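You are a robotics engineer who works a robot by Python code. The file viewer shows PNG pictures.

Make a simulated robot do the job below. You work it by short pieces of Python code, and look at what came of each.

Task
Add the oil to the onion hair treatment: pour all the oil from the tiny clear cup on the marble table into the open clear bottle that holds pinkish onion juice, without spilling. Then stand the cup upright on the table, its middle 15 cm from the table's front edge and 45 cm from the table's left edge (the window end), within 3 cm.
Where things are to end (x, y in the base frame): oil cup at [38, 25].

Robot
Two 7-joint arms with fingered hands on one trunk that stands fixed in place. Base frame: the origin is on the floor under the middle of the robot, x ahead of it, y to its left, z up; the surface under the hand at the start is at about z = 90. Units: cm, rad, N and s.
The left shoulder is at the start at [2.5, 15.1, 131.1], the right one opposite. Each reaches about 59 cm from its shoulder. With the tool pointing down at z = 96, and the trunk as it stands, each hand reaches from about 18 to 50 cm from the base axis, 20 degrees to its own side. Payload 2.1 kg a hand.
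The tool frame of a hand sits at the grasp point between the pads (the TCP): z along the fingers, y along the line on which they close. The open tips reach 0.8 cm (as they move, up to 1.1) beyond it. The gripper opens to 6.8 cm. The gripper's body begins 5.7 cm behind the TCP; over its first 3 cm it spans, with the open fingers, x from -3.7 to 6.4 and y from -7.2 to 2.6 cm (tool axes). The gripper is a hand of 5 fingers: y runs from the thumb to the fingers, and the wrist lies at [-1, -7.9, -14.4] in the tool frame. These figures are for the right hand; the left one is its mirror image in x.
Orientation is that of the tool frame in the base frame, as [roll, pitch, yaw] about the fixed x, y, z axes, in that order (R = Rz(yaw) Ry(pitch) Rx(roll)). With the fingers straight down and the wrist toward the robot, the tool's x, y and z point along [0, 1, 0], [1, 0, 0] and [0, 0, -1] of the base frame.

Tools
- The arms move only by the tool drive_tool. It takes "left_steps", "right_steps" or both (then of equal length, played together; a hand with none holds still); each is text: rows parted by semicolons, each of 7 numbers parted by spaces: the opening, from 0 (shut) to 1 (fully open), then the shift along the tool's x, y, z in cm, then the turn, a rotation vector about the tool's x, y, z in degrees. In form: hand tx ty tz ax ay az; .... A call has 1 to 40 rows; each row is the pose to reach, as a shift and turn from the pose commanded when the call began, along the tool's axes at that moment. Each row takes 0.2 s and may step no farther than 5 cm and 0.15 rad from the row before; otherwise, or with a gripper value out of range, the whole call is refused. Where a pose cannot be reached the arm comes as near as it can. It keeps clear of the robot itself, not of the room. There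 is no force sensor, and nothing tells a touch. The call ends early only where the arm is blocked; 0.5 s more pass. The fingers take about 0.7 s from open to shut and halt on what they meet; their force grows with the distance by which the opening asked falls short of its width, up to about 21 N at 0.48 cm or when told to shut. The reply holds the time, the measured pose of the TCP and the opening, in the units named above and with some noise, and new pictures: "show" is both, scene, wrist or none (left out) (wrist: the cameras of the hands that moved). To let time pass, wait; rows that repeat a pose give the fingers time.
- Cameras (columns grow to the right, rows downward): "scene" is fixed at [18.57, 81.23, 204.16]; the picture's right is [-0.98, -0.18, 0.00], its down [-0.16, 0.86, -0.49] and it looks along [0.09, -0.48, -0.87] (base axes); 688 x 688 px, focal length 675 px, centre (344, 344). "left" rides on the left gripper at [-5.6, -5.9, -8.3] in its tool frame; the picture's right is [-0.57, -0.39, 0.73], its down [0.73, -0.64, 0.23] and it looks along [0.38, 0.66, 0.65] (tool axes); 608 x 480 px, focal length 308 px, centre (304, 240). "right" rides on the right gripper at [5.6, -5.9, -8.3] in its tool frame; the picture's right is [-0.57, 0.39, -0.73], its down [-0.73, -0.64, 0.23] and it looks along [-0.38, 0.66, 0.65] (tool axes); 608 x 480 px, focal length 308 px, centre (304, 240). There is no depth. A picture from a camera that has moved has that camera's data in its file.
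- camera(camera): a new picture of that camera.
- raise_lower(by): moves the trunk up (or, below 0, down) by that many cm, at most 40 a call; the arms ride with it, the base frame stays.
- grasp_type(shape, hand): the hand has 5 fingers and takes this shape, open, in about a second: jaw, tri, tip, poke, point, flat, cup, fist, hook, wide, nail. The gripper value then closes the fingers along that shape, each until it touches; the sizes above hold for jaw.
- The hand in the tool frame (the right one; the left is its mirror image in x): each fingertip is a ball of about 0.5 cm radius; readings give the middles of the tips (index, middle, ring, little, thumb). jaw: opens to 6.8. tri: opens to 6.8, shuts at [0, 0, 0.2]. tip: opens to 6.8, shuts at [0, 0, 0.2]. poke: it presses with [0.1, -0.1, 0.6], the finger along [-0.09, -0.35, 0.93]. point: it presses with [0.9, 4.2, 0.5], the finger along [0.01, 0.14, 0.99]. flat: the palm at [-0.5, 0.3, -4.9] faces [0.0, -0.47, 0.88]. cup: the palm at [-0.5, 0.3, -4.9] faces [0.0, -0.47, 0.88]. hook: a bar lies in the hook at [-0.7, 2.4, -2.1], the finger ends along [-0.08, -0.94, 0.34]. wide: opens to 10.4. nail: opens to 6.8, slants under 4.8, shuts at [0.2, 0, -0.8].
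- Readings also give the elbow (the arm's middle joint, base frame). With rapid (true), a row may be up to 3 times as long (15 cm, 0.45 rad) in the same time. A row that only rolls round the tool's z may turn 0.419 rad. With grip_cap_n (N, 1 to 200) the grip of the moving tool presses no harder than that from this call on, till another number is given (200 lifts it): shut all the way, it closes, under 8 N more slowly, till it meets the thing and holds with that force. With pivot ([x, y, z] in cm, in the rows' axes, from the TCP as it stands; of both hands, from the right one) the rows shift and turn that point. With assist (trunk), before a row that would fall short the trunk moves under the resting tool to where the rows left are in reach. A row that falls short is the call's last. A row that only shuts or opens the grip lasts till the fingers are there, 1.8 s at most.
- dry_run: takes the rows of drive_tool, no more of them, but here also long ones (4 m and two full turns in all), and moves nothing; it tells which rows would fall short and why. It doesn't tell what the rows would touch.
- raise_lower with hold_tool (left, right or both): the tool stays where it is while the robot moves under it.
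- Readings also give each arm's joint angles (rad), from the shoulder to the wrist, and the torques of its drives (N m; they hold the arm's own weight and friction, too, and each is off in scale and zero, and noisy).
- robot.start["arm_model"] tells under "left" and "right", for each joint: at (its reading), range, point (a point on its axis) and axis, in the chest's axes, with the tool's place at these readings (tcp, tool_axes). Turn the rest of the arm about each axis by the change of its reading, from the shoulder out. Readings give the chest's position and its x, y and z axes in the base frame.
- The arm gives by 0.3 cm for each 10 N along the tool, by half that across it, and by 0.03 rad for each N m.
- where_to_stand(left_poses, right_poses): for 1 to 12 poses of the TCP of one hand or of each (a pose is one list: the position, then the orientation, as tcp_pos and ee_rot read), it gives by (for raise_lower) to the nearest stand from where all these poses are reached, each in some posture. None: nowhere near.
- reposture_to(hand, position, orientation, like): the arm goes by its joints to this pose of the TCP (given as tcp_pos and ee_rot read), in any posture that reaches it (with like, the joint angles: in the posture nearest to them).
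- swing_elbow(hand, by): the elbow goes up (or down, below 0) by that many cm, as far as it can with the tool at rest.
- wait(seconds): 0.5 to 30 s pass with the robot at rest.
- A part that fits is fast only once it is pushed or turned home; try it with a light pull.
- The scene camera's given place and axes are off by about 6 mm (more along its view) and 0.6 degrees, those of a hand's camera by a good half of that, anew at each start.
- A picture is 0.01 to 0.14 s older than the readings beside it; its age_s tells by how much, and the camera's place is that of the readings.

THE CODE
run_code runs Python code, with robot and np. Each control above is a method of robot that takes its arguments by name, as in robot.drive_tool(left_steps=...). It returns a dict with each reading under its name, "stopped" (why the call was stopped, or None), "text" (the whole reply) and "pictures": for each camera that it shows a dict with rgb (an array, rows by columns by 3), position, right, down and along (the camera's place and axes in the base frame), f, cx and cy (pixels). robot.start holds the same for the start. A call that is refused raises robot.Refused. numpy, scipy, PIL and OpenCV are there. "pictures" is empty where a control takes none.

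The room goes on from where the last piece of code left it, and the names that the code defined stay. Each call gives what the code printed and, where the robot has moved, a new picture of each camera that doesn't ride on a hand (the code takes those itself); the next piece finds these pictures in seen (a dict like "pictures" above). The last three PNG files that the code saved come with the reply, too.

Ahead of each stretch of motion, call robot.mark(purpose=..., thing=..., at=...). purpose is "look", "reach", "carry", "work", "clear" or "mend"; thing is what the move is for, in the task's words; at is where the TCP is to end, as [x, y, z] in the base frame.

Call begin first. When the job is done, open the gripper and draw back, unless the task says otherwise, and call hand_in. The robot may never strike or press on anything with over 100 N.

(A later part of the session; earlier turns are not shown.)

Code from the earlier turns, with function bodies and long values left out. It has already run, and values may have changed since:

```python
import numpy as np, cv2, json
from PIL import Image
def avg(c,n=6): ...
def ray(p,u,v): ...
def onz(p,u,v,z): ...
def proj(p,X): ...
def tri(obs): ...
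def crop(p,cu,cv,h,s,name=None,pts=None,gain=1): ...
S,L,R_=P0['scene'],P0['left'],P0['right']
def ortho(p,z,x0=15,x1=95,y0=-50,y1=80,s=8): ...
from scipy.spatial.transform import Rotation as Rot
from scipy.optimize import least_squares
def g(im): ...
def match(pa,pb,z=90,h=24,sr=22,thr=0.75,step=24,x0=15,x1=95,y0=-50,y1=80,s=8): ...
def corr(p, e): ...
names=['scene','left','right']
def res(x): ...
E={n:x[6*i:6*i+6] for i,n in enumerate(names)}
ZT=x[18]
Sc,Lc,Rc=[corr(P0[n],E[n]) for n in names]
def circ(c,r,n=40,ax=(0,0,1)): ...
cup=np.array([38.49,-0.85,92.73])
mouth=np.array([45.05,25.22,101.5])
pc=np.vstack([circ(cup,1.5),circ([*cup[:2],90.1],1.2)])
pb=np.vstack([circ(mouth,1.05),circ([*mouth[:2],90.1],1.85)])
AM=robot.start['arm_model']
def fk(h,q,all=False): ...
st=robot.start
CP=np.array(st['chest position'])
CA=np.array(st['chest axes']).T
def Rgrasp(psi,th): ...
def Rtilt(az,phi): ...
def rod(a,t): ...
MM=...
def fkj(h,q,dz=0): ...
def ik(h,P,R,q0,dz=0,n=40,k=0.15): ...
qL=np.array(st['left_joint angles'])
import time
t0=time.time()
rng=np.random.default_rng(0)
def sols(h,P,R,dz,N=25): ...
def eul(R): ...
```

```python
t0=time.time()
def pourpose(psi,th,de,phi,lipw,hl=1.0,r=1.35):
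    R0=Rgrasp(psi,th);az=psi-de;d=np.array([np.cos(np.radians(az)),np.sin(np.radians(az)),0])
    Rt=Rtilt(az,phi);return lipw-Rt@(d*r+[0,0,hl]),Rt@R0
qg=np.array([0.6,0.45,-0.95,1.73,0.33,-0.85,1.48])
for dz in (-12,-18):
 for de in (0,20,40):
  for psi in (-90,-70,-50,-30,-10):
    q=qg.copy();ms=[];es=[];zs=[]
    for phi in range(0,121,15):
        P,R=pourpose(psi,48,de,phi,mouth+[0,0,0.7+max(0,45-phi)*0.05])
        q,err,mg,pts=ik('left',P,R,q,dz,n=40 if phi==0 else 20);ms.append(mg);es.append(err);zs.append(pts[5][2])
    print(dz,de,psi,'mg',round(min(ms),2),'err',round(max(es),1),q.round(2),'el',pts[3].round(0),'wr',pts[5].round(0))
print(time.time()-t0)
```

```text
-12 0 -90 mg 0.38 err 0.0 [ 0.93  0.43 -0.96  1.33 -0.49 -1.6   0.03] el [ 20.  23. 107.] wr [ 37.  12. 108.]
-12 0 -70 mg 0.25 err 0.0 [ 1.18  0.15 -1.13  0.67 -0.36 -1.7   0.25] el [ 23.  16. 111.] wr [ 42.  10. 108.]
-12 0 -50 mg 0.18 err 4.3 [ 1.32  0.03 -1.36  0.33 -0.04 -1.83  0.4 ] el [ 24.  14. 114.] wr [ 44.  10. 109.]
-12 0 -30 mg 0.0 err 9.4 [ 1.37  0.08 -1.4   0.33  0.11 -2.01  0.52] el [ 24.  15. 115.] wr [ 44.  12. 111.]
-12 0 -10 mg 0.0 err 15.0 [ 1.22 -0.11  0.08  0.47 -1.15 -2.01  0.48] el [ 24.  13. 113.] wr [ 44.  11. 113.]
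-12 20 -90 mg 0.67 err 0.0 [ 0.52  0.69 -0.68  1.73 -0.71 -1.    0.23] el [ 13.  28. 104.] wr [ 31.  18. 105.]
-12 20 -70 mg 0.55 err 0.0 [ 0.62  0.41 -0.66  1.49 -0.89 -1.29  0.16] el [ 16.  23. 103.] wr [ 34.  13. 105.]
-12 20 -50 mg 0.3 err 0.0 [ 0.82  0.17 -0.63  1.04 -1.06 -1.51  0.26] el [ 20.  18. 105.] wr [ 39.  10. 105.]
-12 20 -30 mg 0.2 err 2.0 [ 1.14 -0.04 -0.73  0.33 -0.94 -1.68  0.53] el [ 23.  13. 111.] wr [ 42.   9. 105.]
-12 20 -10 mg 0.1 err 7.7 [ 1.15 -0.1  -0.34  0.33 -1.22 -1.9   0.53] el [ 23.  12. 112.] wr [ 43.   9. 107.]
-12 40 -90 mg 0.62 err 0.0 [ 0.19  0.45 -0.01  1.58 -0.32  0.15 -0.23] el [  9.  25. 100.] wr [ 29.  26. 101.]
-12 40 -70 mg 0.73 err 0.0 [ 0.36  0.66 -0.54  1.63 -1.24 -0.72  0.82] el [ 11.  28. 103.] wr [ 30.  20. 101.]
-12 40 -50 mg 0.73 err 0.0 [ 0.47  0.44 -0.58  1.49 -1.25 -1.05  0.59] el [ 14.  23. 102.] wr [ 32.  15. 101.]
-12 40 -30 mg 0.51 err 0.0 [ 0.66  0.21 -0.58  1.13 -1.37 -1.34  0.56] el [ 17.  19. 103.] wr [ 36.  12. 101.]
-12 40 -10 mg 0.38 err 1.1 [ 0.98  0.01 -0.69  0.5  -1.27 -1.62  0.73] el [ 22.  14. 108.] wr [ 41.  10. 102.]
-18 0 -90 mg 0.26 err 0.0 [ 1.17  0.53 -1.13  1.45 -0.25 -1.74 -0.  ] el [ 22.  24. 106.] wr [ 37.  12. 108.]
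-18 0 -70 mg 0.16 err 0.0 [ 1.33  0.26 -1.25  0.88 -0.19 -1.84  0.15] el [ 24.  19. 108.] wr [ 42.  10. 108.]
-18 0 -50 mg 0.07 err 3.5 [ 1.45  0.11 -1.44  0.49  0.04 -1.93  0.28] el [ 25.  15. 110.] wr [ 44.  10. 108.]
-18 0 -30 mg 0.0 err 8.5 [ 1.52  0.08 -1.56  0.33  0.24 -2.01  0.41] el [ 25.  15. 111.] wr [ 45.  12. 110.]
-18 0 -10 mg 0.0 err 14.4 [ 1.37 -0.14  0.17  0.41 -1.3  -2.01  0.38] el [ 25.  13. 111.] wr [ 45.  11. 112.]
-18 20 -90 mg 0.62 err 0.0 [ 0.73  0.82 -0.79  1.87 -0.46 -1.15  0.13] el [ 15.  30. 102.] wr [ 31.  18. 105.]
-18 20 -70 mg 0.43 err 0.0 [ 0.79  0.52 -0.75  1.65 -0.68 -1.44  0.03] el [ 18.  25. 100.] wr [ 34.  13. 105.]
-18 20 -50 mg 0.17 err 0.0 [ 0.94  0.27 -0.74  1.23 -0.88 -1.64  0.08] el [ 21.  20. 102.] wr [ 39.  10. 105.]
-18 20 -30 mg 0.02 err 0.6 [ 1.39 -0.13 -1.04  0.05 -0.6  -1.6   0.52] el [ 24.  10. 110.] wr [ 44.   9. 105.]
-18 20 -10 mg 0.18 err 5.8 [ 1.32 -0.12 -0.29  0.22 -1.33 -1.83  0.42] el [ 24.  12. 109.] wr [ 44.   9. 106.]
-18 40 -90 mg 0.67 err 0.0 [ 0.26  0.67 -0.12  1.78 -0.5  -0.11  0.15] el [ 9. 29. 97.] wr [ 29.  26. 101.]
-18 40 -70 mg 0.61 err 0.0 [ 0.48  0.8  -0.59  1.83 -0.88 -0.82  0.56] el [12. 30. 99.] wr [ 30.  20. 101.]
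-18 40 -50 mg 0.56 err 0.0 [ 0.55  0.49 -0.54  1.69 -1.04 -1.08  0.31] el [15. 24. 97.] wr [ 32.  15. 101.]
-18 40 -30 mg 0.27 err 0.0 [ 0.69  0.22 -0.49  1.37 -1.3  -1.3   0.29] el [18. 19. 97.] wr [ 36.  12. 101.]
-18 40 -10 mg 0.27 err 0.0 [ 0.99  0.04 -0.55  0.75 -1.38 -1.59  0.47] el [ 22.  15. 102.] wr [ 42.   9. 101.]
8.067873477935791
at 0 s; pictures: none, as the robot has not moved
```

```python
robot.mark(purpose='reach',thing='oil cup',at=[38.5,-0.85,91.6])
r=robot.raise_lower(by=-12)
r=robot.grasp_type(shape='tri',hand='left');print(r['text'])
L1=avg('left',4)
Image.fromarray(L1['rgb'].astype(np.uint8)).resize((1216,960),Image.LANCZOS).save('l.png')
print(robot.camera(camera='left').keys())
```

```text
t: 3.0
left_tcp_pos: [26.89, 29.21, 115.79]
left_ee_rot: [-3.139, 0.001, 1.571]
left_width: 6.45
left_shape: tri
left_fingertips: [[-0.66, 3.8, 0.14], [0.58, 3.92, 0.29], [1.68, -0.35, -3.32], [2.45, -0.66, -3.63], [-0.02, -3.95, 0.13]]
left_joint angles: [0.347, 1.302, 0.508, 2.166, 1.438, -1.827, 0.466]
left_joint torques: [3.24, 3.25, 1.93, 0.03, -0.1, 0.07, -0.01]
left_elbow: [6.65, 36.62, 115.49]
right_tcp_pos: [38.67, 2.36, 119.33]
right_ee_rot: [-3.138, 0.003, 1.571]
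right_width: 6.76
right_shape: jaw
right_fingertips: [[0.47, 3.84, 0.26], [-0.66, 3.9, 0.29], [-1.74, 3.86, 0.06], [-2.81, 3.69, -1.18], [-0.01, -3.86, 0.01]]
right_joint angles: [2.026, 0.195, -1.436, 1.438, -1.82, 1.623, -1.922]
right_joint torques: [5.65, -0.1, 2.37, -0.46, -0.25, -0.06, -0.11]
right_elbow: [23.34, -16.64, 128.07]
trunk travel left (down, up): [-43.0, 47.4]
chest position: [1.57, 0.16, 119.03]
chest axes: [[0.9984, -0.0001, -0.0562], [0.0, 1.0, -0.0019], [0.0562, 0.0019, 0.9984]]
dict_keys(['stopped', 'text', 'taken', 'pictures'])
at 3 s; pictures: scene, l.png
```

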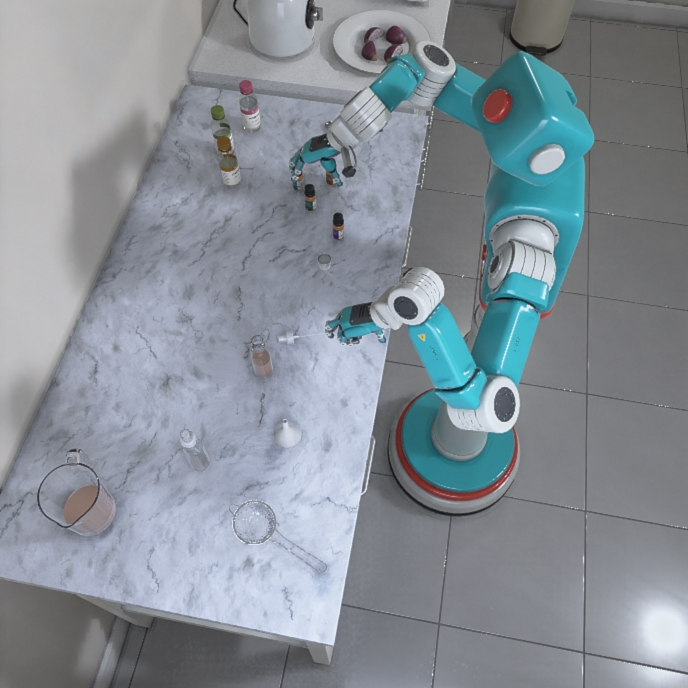

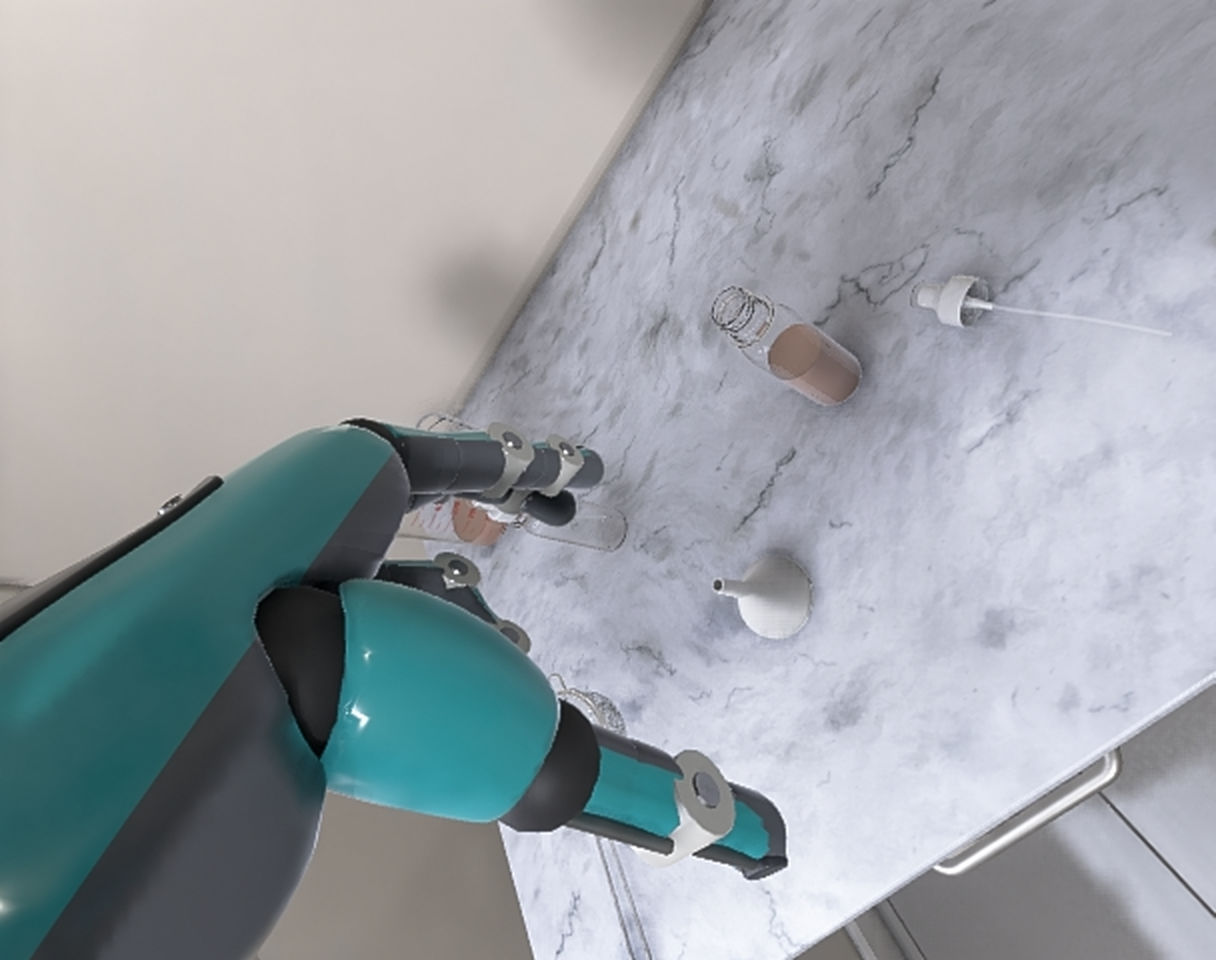

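```python
CP=np.array(r['chest position']);CA=np.array(r['chest axes']).T
def pose_of(r,h='left'): return np.array(r[h+'_tcp_pos']),Rot.from_euler('xyz',r[h+'_ee_rot']).as_matrix()
CMD={'left':pose_of(r)}
def rows(base,poses,grips):
    p0,R0=base;out=[]
    if np.isscalar(grips): grips=[grips]*len(poses)
    for (p,R),gp in zip(poses,grips):
        t=R0.T@(p-p0);a=np.degrees(Rot.from_matrix(R0.T@R).as_rotvec())
        out.append(' '.join(f'{v:.3f}' for v in [gp,*t,*a]))
    return '; '.join(out)
def interp(A,B,s):
    return A[0]+(B[0]-A[0])*s, Rot.from_rotvec(Rot.from_matrix(B[1]@A[1].T).as_rotvec()*s).as_matrix()@A[1]
def ease(n):
    s=np.arange(1,n+1)/n;return 0.5*s+0.5*(0.5-0.5*np.cos(np.pi*s))
PSI,TH,DE=-70,45,20
RG=Rgrasp(PSI,TH);G=np.array([38.5,-0.85,91.7]);PRE=G-6*RG[:,2]
seq=[(PRE,RG),(G,RG),(G+[0,0,5],RG),(np.array([39,15,105.]),RG)]
for phi in (0,30,60,90,120,60,0): seq.append(pourpose(PSI,TH,DE,phi,mouth+[0,0,0.7+max(0,45-phi)*0.05]))
seq+=[(np.array([38,25,101.]),RG),(np.array([38,25,91.7]),RG)]
d=robot.dry_run(left_steps=rows(CMD['left'],seq,0.5));print(d['text']);print(d.keys())
```

```text
every row is in reach
left fingertips at the last pose, as now bent (base frame): [[41.7, 25.6, 92.0], [41.6, 26.4, 91.1], [36.4, 28.0, 92.9], [35.9, 28.7, 92.7], [34.3, 23.4, 91.7]]
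dict_keys(['stopped', 'text', 'every row is in reach', 'left fingertips at the last pose, as now bent (base frame)', 'pictures'])
at 3 s; pictures: scene
```

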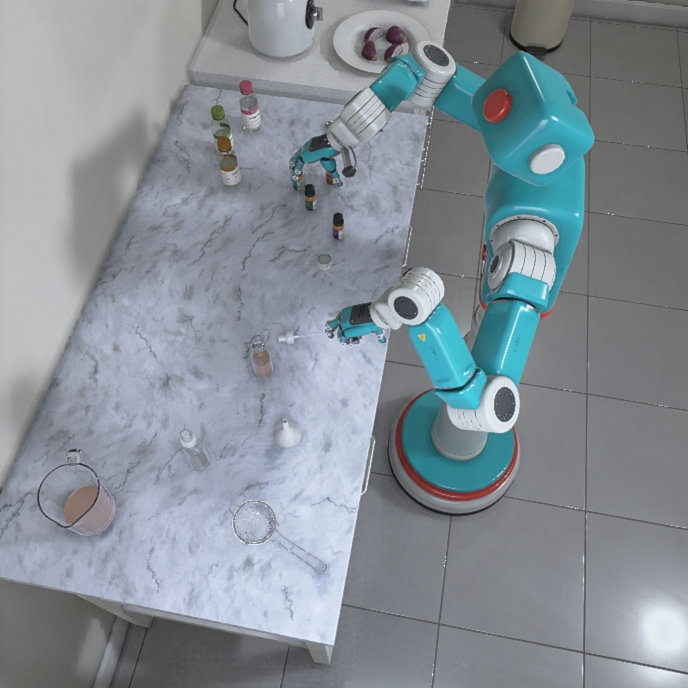

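```python
LOG=[]
def drive(poses,grips,h='left',**kw):
    r=robot.drive_tool(**{h+'_steps':rows(CMD[h],poses,grips)},**kw)
    CMD[h]=poses[-1];p,R=pose_of(r,h)
    print('stopped',r['stopped'],'t',r['t'],'pos',p,'err',(p-poses[-1][0]).round(2),'rot err',Rot.from_matrix(R@poses[-1][1].T).as_rotvec().round(3),'w',r[h+'_width'])
    print(' q',r[h+'_joint angles'],'elbow',r[h+'_elbow'],'chest',r['chest position']);print(' tips',r[h+'_fingertips'])
    LOG.append(r);return r
def show(p,name='l.png'): Image.fromarray(np.clip(p['rgb'],0,255).astype(np.uint8)).resize((1216,960),Image.LANCZOS).save(name)
robot.mark(purpose='reach',thing='oil cup',at=list(G))
A=CMD['left'];ss=ease(12)
r=drive([interp(A,(PRE,RG),s) for s in ss],list(1-0.25*ss))
L2=avg('left',6);show(L2)
```

```text
stopped None t 6.4 pos [37.12  3.12 95.84] err [ 0.07 -0.02 -0.1 ] rot err [ 0.003 -0.001 -0.001] w 5.21
 q [0.284, 0.389, -0.543, 2.033, 0.201, -1.059, 1.349] elbow [9.91, 22.09, 99.74] chest [1.7, 0.07, 119.14]
 tips [[-0.6, 3.02, 0.25], [0.58, 3.01, 0.33], [1.73, -0.43, -3.6], [2.38, -0.47, -4.14], [0.01, -3.13, 0.17]]
at 6 s; pictures: scene, l.png
```

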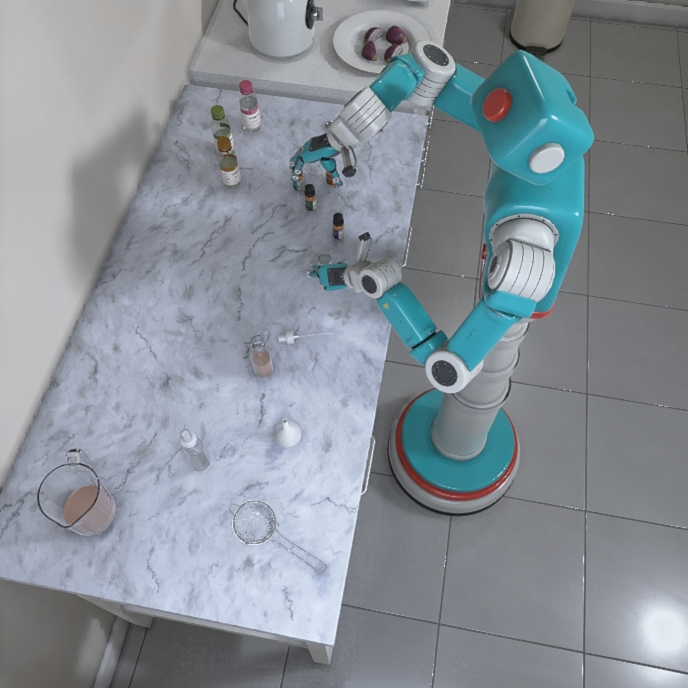

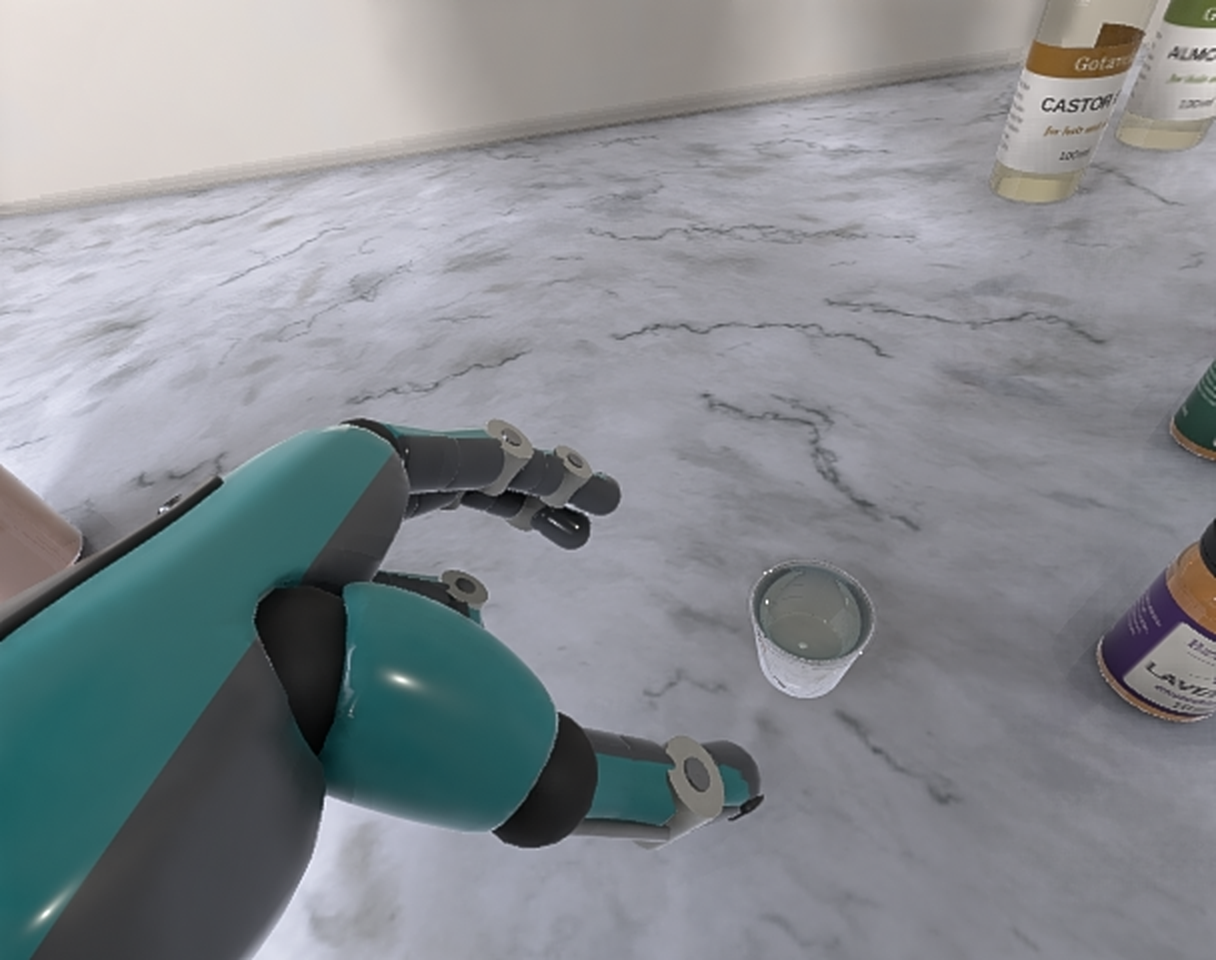

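```python
R1=avg('right',6);S1=avg('scene',6)
V={'S':('scene',S1),'S0':('scene',S),'L0':('left',L),'L1':('left',L1),'L2':('left',L2),'R0':('right',R_),'R1':('right',R1)}
def cv(n): return corr(V[n][1],E[V[n][0]])
def uncorr_match(a,b,**kw): return match(cv(a),cv(b),z=ZT,sr=8,**kw)
MT={}
for a,b in [('S0','L0'),('S0','R0'),('L0','R0'),('S0','L1'),('L0','L1'),('S0','L2'),('R0','L2'),('L1','L2'),('R1','L2'),('R0','R1'),('S0','R1')]:
    MT[a,b]=uncorr_match(a,b,thr=0.8);print(a,b,len(MT[a,b]))
def onzv(p,uv,z):
    d=p['along']+np.outer((uv[:,0]-p['cx'])/p['f'],p['right'])+np.outer((uv[:,1]-p['cy'])/p['f'],p['down'])
    return p['position']+d*((z-p['position'][2])/d[:,2])[:,None]
def BA():
    global E,ZT,EV
    vn=[n for n in V if V[n][0]!='scene']
    def cams(x): 
        Q={}
        for n,(c,p) in V.items():
            e=x[6*names.index(c):6*names.index(c)+6].copy()
            if n in vn: e+=x[19+6*vn.index(n):25+6*vn.index(n)]
            Q[n]=corr(p,e)
        return Q
    MA={k:np.array(v) for k,v in MT.items() if len(v)}
    def res(x):
        Q=cams(x);z=x[18];r=[]
        for (a,b),ms in MA.items():
            Xa=onzv(Q[a],ms[:,0],z);Xb=onzv(Q[b],ms[:,1],z)
            ea=proj(Q[a],Xb)-ms[:,0];eb=proj(Q[b],Xa)-ms[:,1]
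            r.append(((ea if abs(ea).mean()<abs(eb).mean() else eb)/0.3).ravel())
        r.append(np.r_[x[0:3]/[.4,.4,.7],x[3:6]/0.007])
        for i in (1,2): r.append(np.r_[x[6*i:6*i+3]/[.22,.22,.35],x[6*i+3:6*i+6]/0.004])
        r.append([(z-90)/1]);r.append((x[19:].reshape(-1,6)/[.04,.04,.04,.0015,.0015,.0015]).ravel())
        return np.concatenate(r)
    x=np.r_[np.concatenate([E[n] for n in names]),ZT,np.zeros(6*len(vn))]
    sol=least_squares(res,x,loss='soft_l1',x_scale='jac');x=sol.x
    np.set_printoptions(suppress=True,linewidth=150)
    print(np.round(x[:18].reshape(3,6),4),x[18],np.median(abs(sol.fun)));print(x[19:].reshape(-1,6).round(4))
    print(np.sqrt(np.diag(np.linalg.inv(sol.jac.T@sol.jac)))[:19].round(3))
    E={n:x[6*i:6*i+6] for i,n in enumerate(names)};ZT=x[18]
    return cams(x)
Q=BA()
crop(Q['L2'],406,314,45,12,'cup.png',pts=proj(Q['L2'],np.vstack([circ(cup,1.42),circ([*cup[:2],ZT],1.1)])))
crop(Q['L1'],392,172,45,12,'bot.png',pts=proj(Q['L1'],circ(mouth,1.05)))
show(R1,'r.png')
```

```text
S0 L0 212
S0 R0 175
L0 R0 92
S0 L1 148
L0 L1 179
S0 L2 157
R0 L2 143
L1 L2 64
R1 L2 127
R0 R1 160
S0 R1 138
[[-0.2721 -0.5252 -0.0602  0.0082 -0.0022 -0.0011]
 [ 0.1024 -0.258  -0.4987  0.0038  0.0003  0.0008]
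 [ 0.0152  0.0931  0.298  -0.0027 -0.0006 -0.0042]] 90.17843606724415 0.1480893650622761
[[-0.0276 -0.0219  0.0146  0.0005  0.      0.001 ]
 [ 0.1714  0.0453 -0.0343 -0.0003 -0.001  -0.0003]
 [-0.014  -0.0179  0.0087  0.0002  0.0011 -0.0005]
 [-0.014   0.0122 -0.0183 -0.0004  0.0003  0.0006]
 [ 0.0146 -0.0091  0.0225  0.0001 -0.0004 -0.0013]]
[0.273 0.194 0.3   0.001 0.001 0.002 0.083 0.163 0.256 0.001 0.001 0.002 0.103 0.169 0.229 0.002 0.001 0.002 0.2  ]
at 6 s; pictures: cup.png, bot.png, r.png
```

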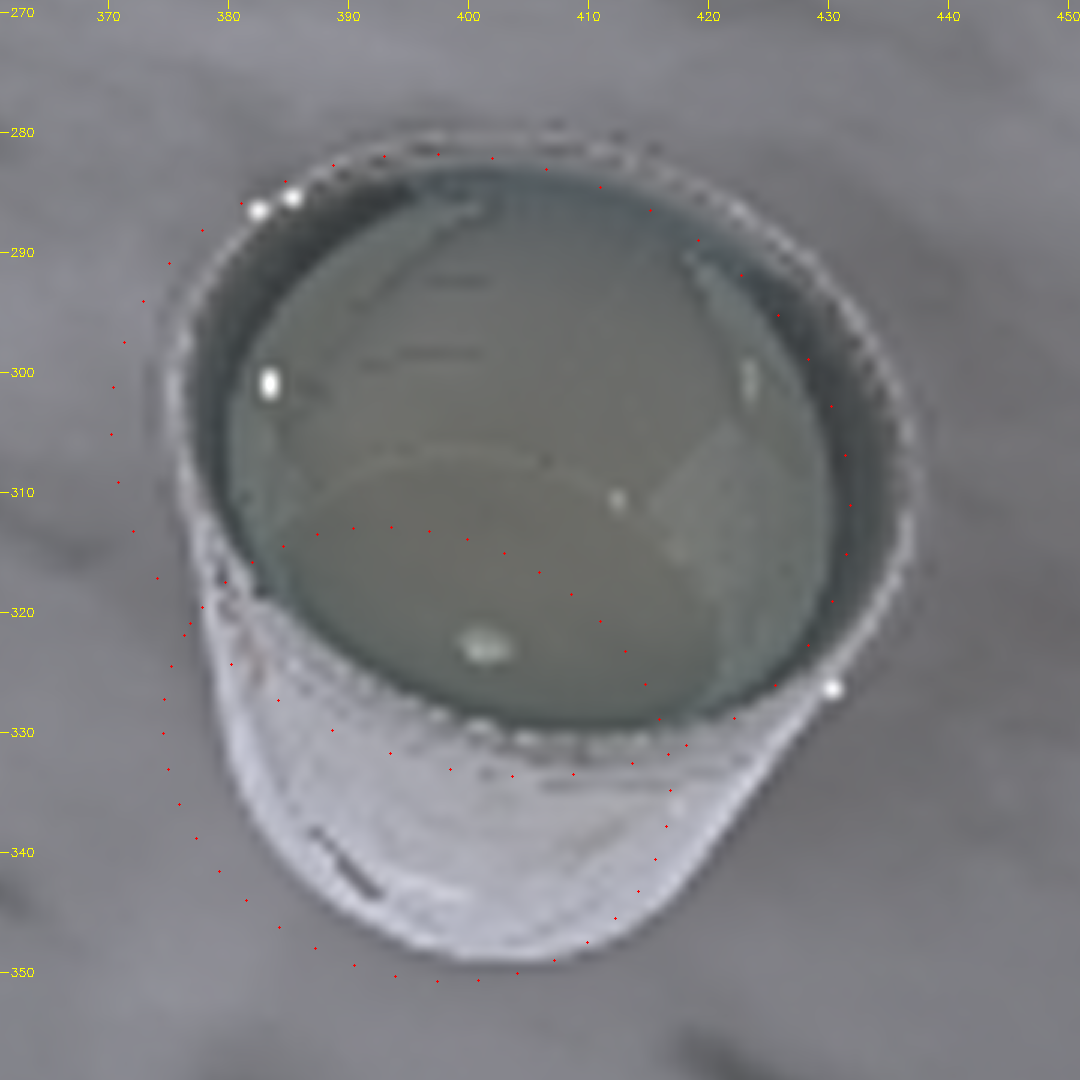

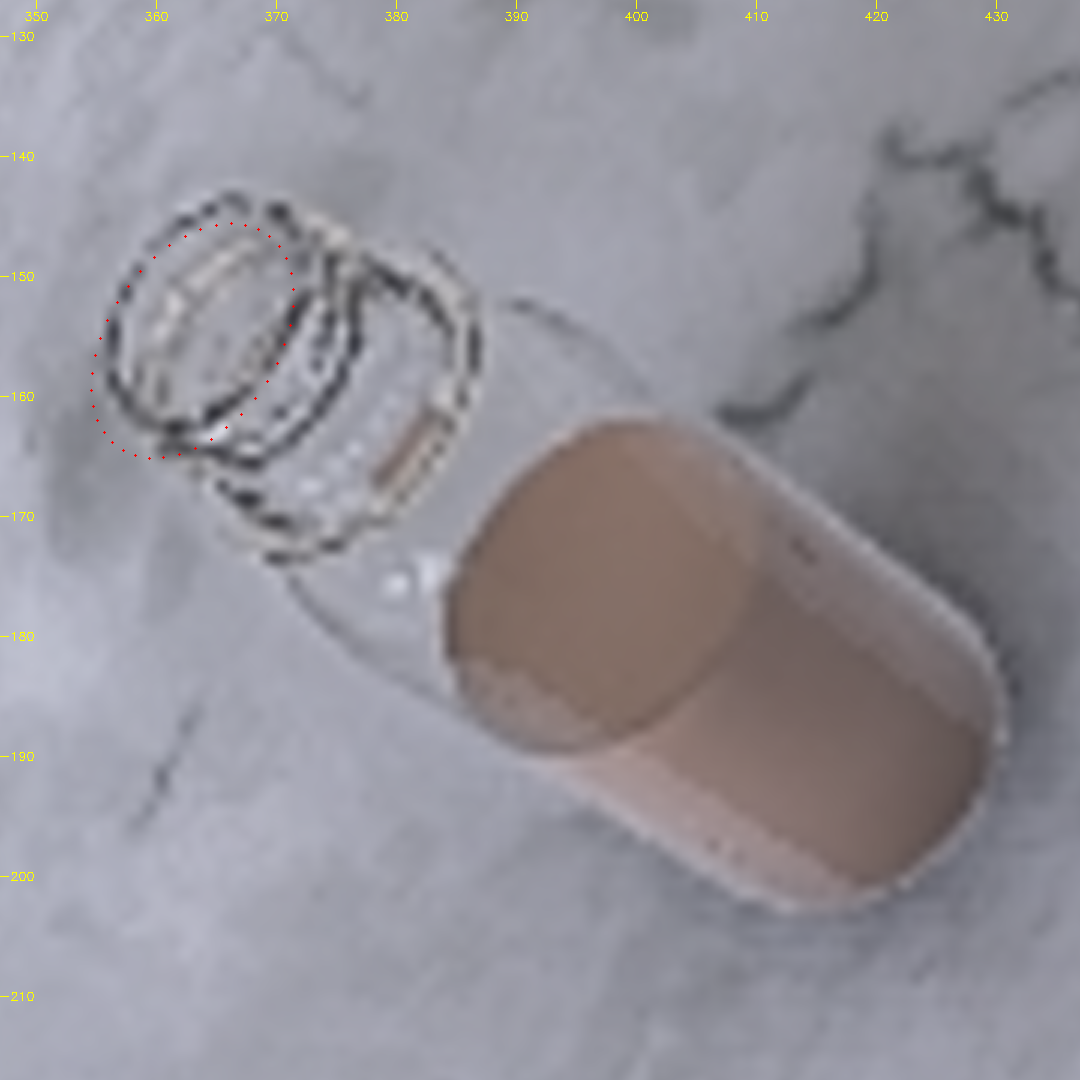

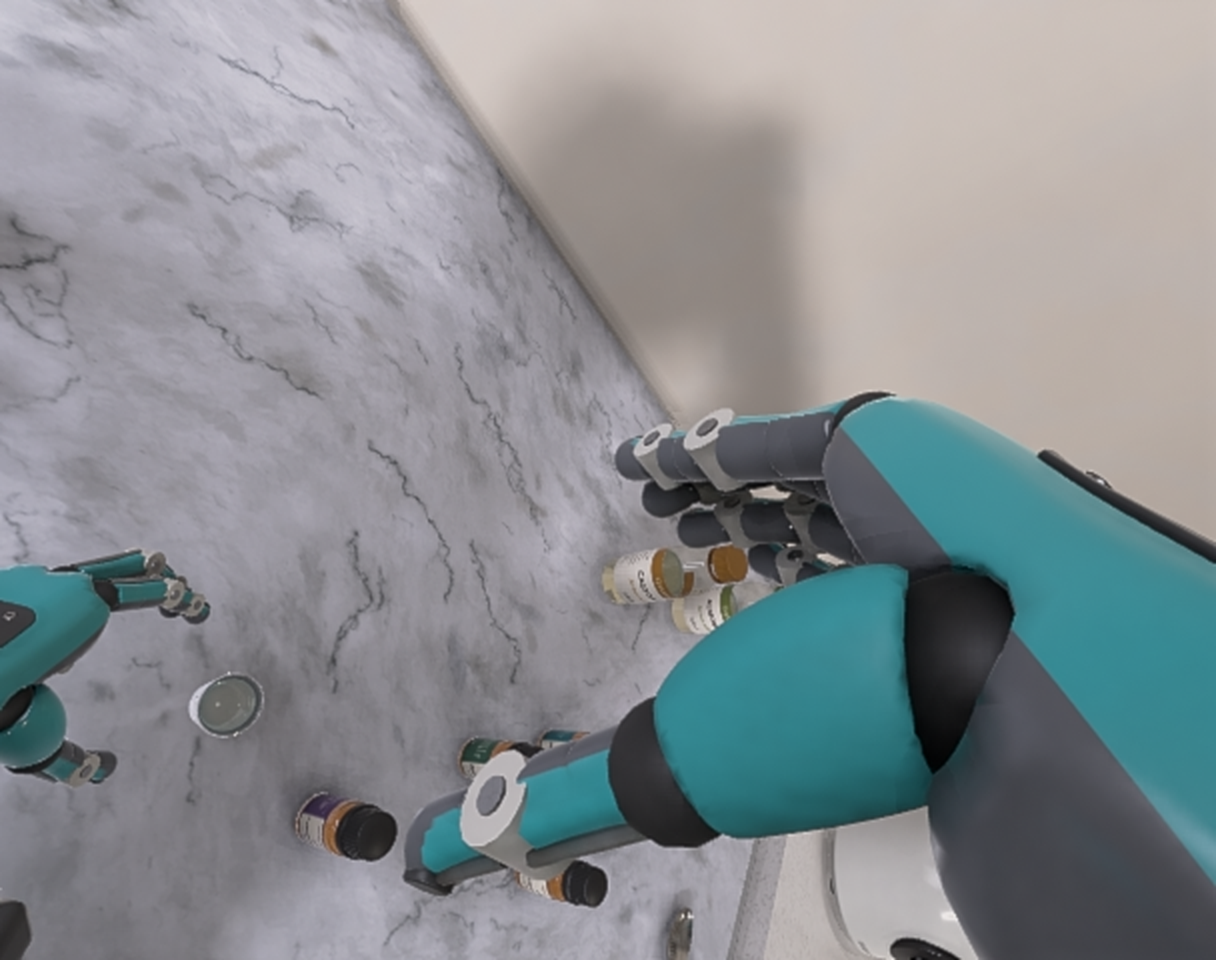

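```python
def fitcirc(obs,c0,r0,ax=(0,0,1),fixz=None,fixr=None):
    def res(x):
        out=[]
        for p,pts in obs:
            C=proj(p,circ(x[:3],x[3],720,ax))
            for u in pts:
                dd=np.linalg.norm(C-u,axis=1);i=dd.argmin();t=C[(i+1)%720]-C[i-1];t/=np.linalg.norm(t)
                out.append(t[0]*(u-C[i])[1]-t[1]*(u-C[i])[0])
        if fixz is not None: out.append((x[2]-fixz)*1000)
        if fixr is not None: out.append((x[3]-fixr)*1000)
        return np.array(out)
    s=least_squares(res,np.r_[c0,r0],diff_step=None);return s.x.round(3),s.fun.round(1)
rimL2=np.array([(374.7,300),(385,284.8),(402,279.7),(422.5,285.8),(433.3,295.7),(438,310),(430.7,326.7),(410,332.5),(390,326),(378,313)])
for z in (92.4,92.7,93.0): print(z,fitcirc([(Q['L2'],rimL2)],cup,1.42,fixz=z))
botL2=np.array([(381,334),(384,339.5),(390,344.5),(396,347.7),(403,349.2),(410,348),(415,345)])
print(fitcirc([(Q['L2'],botL2)],[38.4,-1,ZT],1.1,fixz=ZT))
p,R=pose_of(r);tips=p+np.array(r['left_fingertips'])@R.T
crop(Q['R1'],85,340,60,9,'r.png',pts=proj(Q['R1'],np.vstack([circ(cup,1.42),tips])))
def sph(p,c,rad=0.5): return circ(c,rad,24,c-p['position'])
crop(Q['L2'],325,320,110,5,'l.png',pts=proj(Q['L2'],np.vstack([sph(Q['L2'],t) for t in tips])))
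crop(Q['R1'],114,353,25,20,'cup.png')
```

```text
92.4 (array([38.734, -1.221, 92.4  ,  1.486]), array([ 0.5, -0.2,  0.2, -0.1, -0.1, -0.2,  0.5, -0.1, -0.3, -0.3, -0. ]))
92.7 (array([38.56 , -1.138, 92.7  ,  1.454]), array([ 0.5, -0.2,  0.2, -0.1, -0.1, -0.2,  0.5, -0.1, -0.3, -0.3, -0. ]))
93.0 (array([38.385, -1.054, 93.   ,  1.422]), array([ 0.5, -0.2,  0.2, -0.1, -0.1, -0.2,  0.5, -0.1, -0.3, -0.3, -0. ]))
(array([38.518, -1.11 , 90.178,  1.057]), array([ 0.1,  0.1, -0.3, -0.1,  0.3,  0.1, -0.2, -0. ]))
at 6 s; pictures: r.png, l.png, cup.png
```

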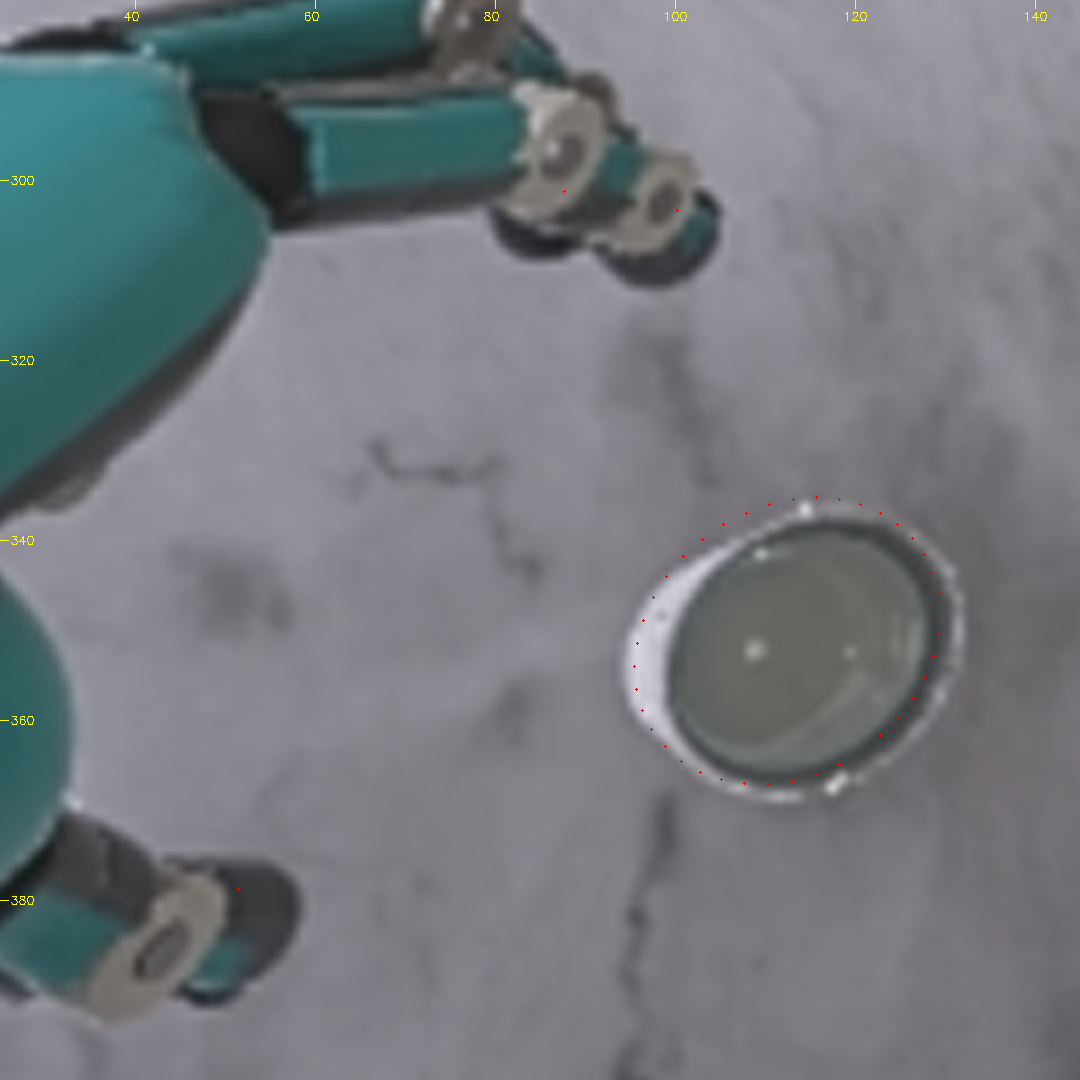

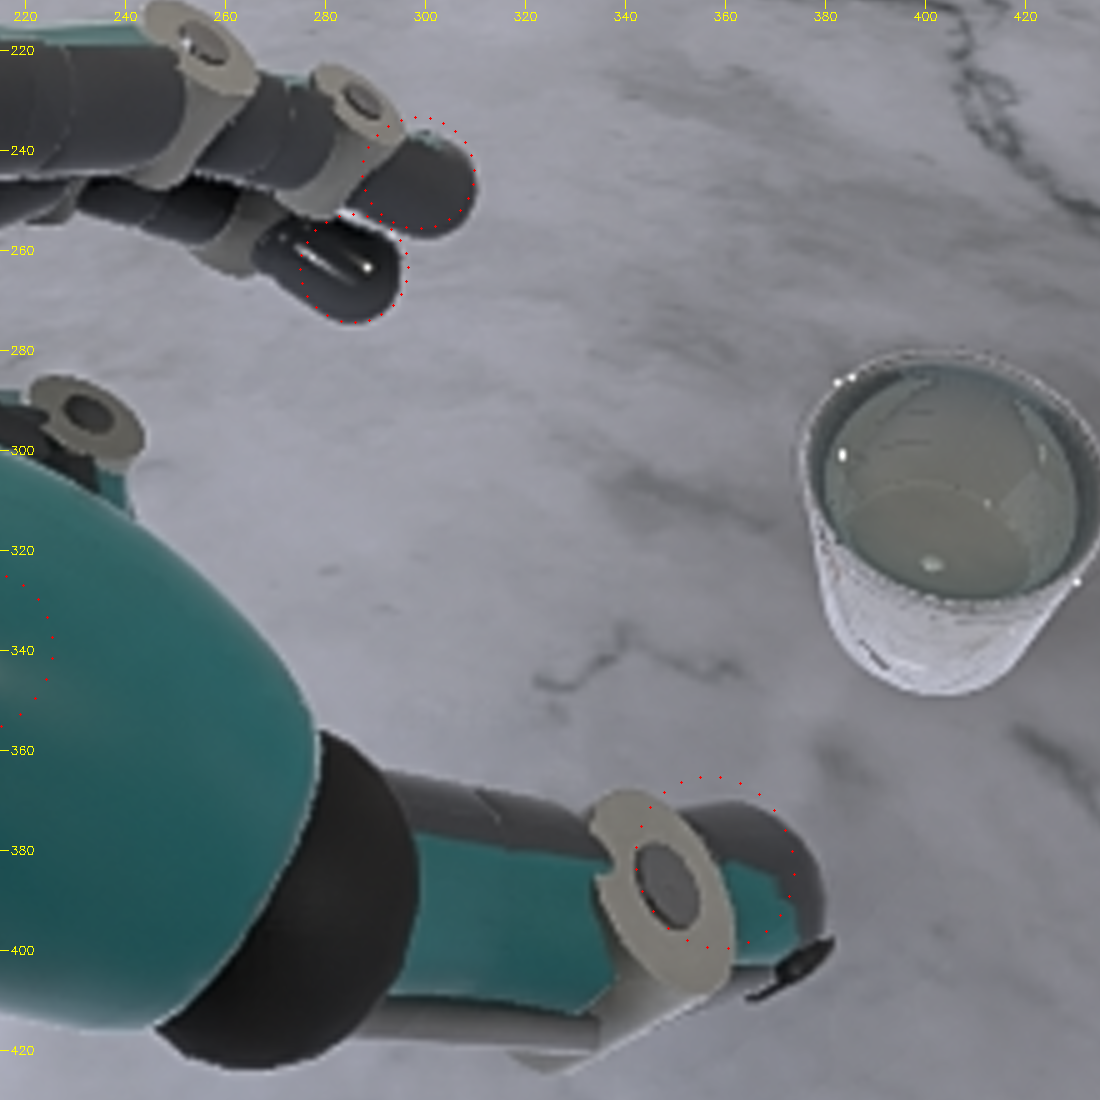

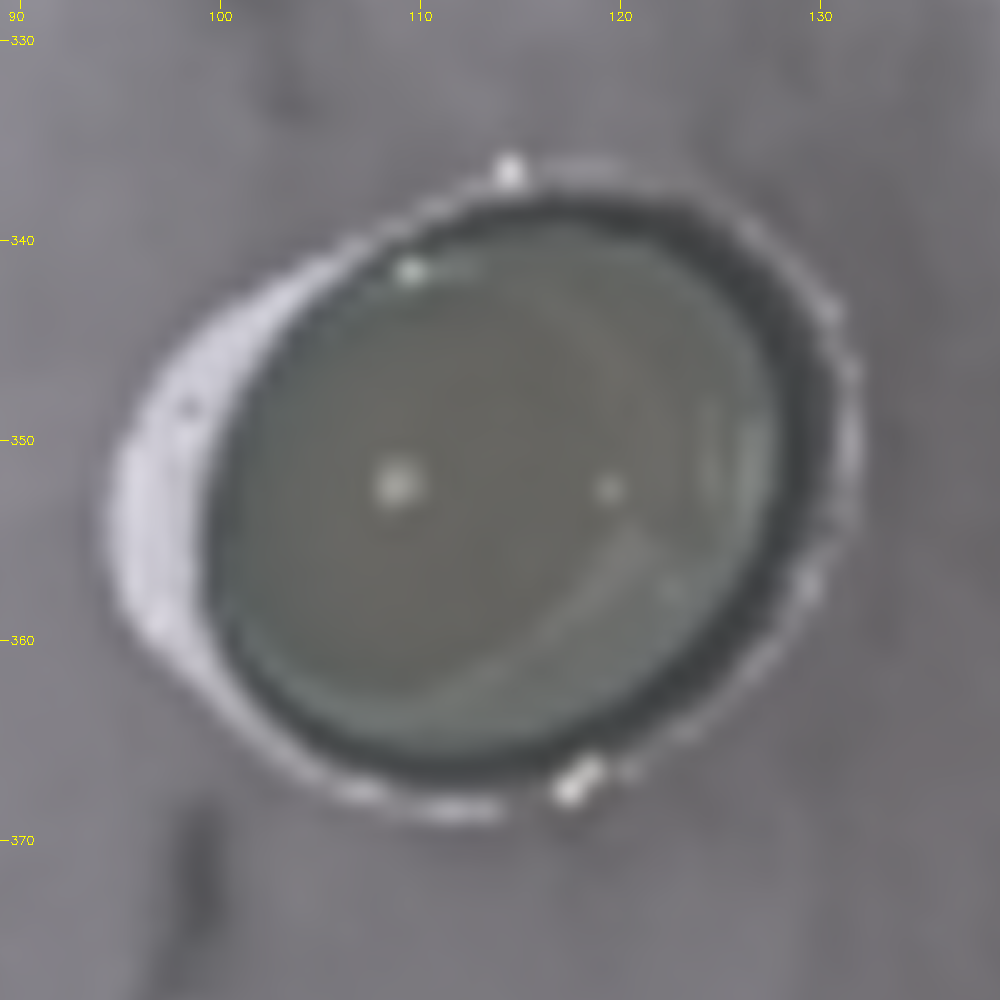

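```python
rimR1=np.array([(114.5,336.3),(122,336.4),(130.5,343),(132.2,350),(130,357.5),(124,364.8),(112,369),(104,366.8)])
print(fitcirc([(Q['L2'],rimL2),(Q['R1'],rimR1)],cup,1.42))
cup=np.array([38.52,-1.11,92.77])
fw=np.array([np.cos(np.radians(PSI)),np.sin(np.radians(PSI)),0])
G=np.array([38.52,-1.11,91.85])-0.12*fw
A=CMD['left'];ss=ease(5)
r=drive([interp(A,(G,RG),s) for s in ss],list(0.75-0.1*ss))
L3=avg('left',6);R2=avg('right',4)
L3c=corr(L3,E['left']);R2c=corr(R2,E['right'])
p,R=pose_of(r);tips=p+np.array(r['left_fingertips'])@R.T;print(tips.round(2))
crop(L3c,315,300,100,5,'l.png',pts=proj(L3c,np.vstack([sph(L3c,t) for t in tips[[0,1,4]]]+[circ(cup,1.445)])))
crop(R2c,110,350,55,9,'r.png',pts=proj(R2c,np.vstack([circ(cup,1.445),tips])))
```

```text
(array([38.533, -1.123, 92.745,  1.452]), array([ 0.4, -0.2,  0.2, -0.2, -0.1, -0.2,  0.5, -0.1, -0.4, -0.4,  0.4,  0.3, -0.2, -0.1, -0.1,  0.2,  0.2,  0.1]))
stopped None t 7.7 pos [38.64 -1.14 91.93] err [ 0.16 -0.14  0.08] rot err [ 0.003 -0.001 -0.001] w 4.68
 q [0.309, 0.206, -0.625, 1.754, 0.038, -0.899, 1.358] elbow [10.79, 18.33, 98.57] chest [1.71, 0.03, 119.14]
 tips [[-0.58, 2.7, 0.29], [0.56, 2.76, 0.26], [1.73, -0.43, -3.6], [2.29, -0.48, -4.04], [-0.02, -2.71, 0.23]]
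[[41.39 -0.8  92.14]
 [41.16  0.   91.36]
 [36.95  2.25 93.26]
 [36.66  2.9  93.18]
 [36.15 -2.23 91.78]]
at 8 s; pictures: scene, l.png, r.png
```

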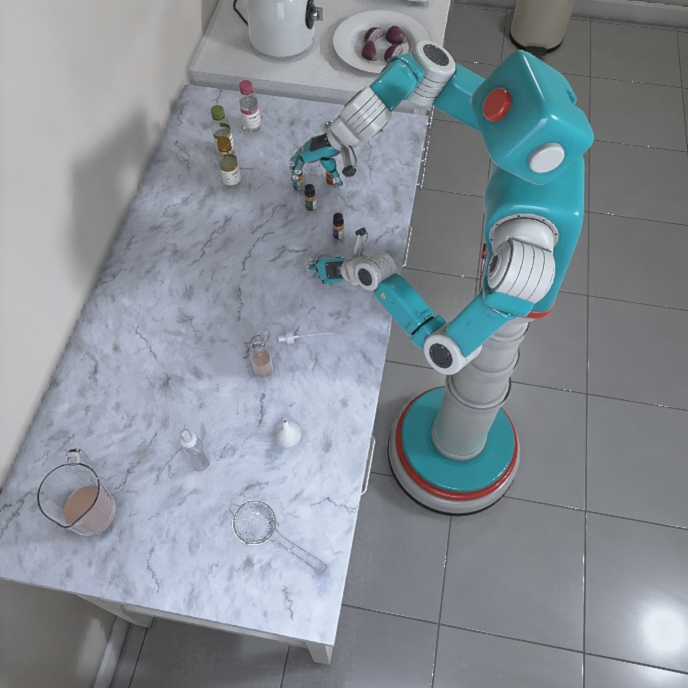

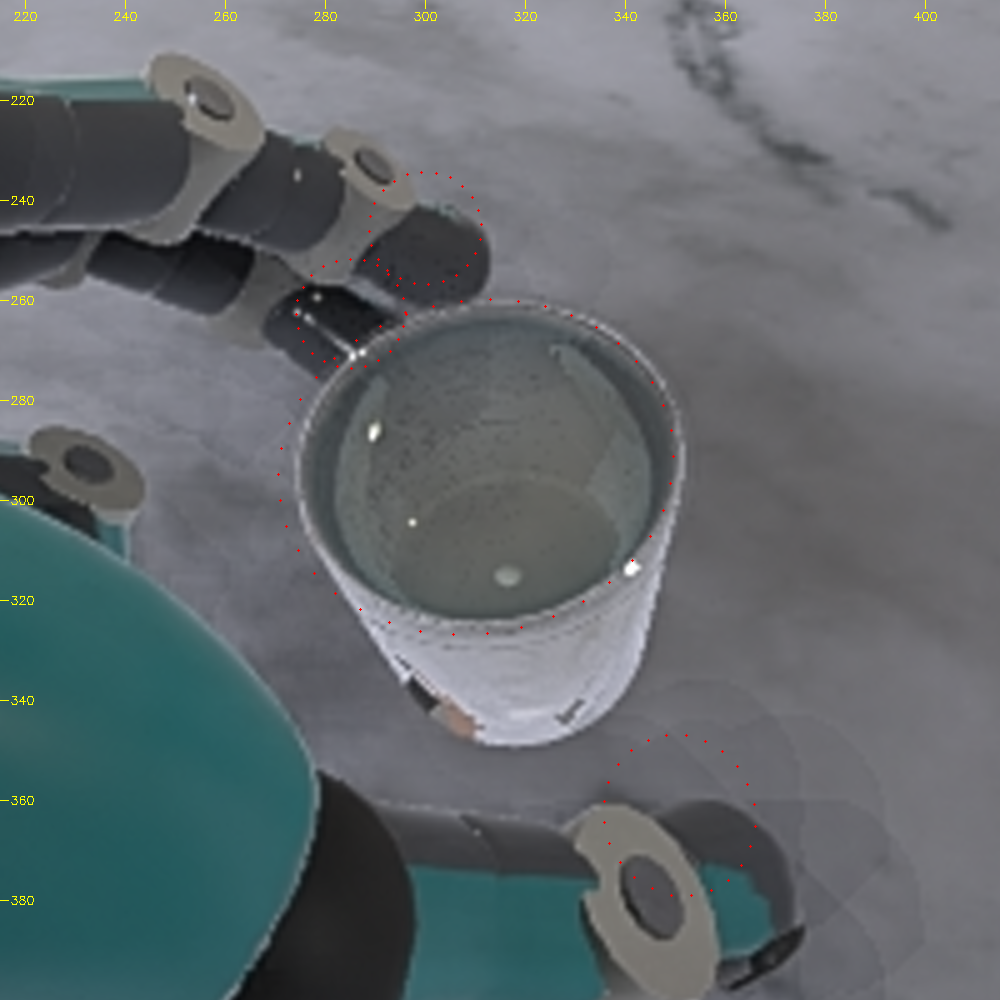

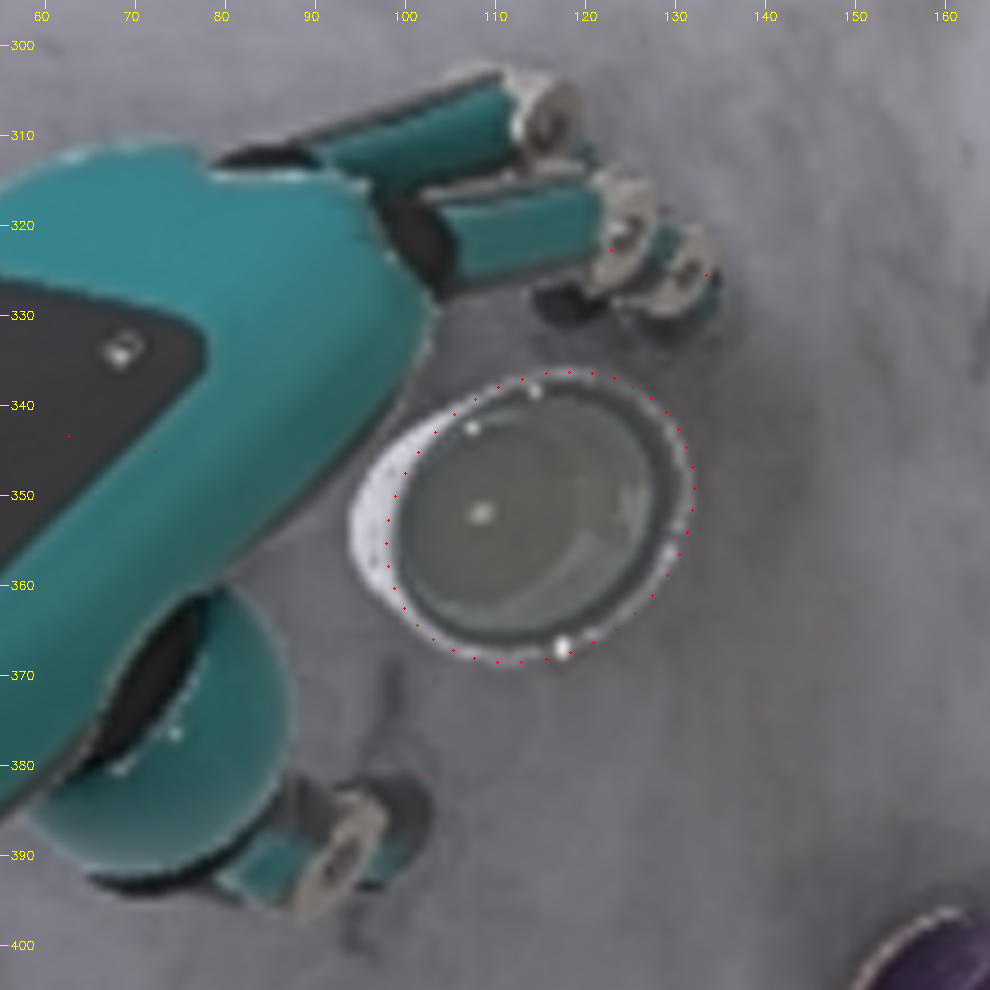

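```python
# nominal camera mount in tool frame, from start readings
def camM(p):
    C=np.array([p['right'],p['down'],p['along']]).T;U,_,Vt=np.linalg.svd(C);return U@Vt
Cn=camM(dict(right=[-0.57,-0.39,0.73],down=[0.73,-0.64,0.23],along=[0.38,0.66,0.65]));cn=np.array([-5.6,-5.9,-8.3])
p0=robot.start['pictures'];print(p0.keys())
def tool_from_cam(p):
    R=camM(p)@Cn.T;return p['position']-R@cn,R
for nm,pp,cm in (('L2',L2,PRE),('L3',L3,G)):
    tp,tR=tool_from_cam(pp);print(nm,(tp-cm).round(2),Rot.from_matrix(tR@RG.T).as_rotvec().round(4))
print(np.array([robot.camera(camera='left')['pictures']['left']['position'] for i in range(5)]))
r=drive([(G,RG)],0.0,grip_cap_n=5)
L4=avg('left',6);R3=avg('right',4)
L4c=corr(L4,E['left']);R3c=corr(R3,E['right'])
crop(L4c,315,300,80,6,'l.png',pts=proj(L4c,circ(cup,1.445)))
crop(R3c,110,350,55,9,'r.png',pts=proj(R3c,circ(cup,1.445)))
```

```text
dict_keys(['scene', 'right', 'left'])
L2 [ 0.07 -0.07 -0.13] [ 0.0081 -0.0035  0.0024]
L3 [-0.01 -0.25 -0.01] [ 0.0063 -0.0039 -0.0006]
[[ 32.23  -1.53 101.64]
 [ 32.23  -1.53 101.64]
 [ 32.23  -1.53 101.64]
 [ 32.23  -1.53 101.64]
 [ 32.23  -1.53 101.64]]
stopped None t 9.6 pos [38.63 -1.1  91.93] err [ 0.15 -0.1   0.08] rot err [ 0.005 -0.    -0.001] w 1.92
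 q [0.309, 0.208, -0.625, 1.756, 0.04, -0.901, 1.358] elbow [10.79, 18.33, 98.57] chest [1.7, 0.04, 119.14]
 tips [[-0.54, 1.25, 0.32], [0.54, 1.11, 0.27], [1.58, -0.46, -3.93], [2.46, -0.53, -4.3], [0.02, -1.77, 0.2]]
at 11 s; pictures: scene, l.png, r.png
```

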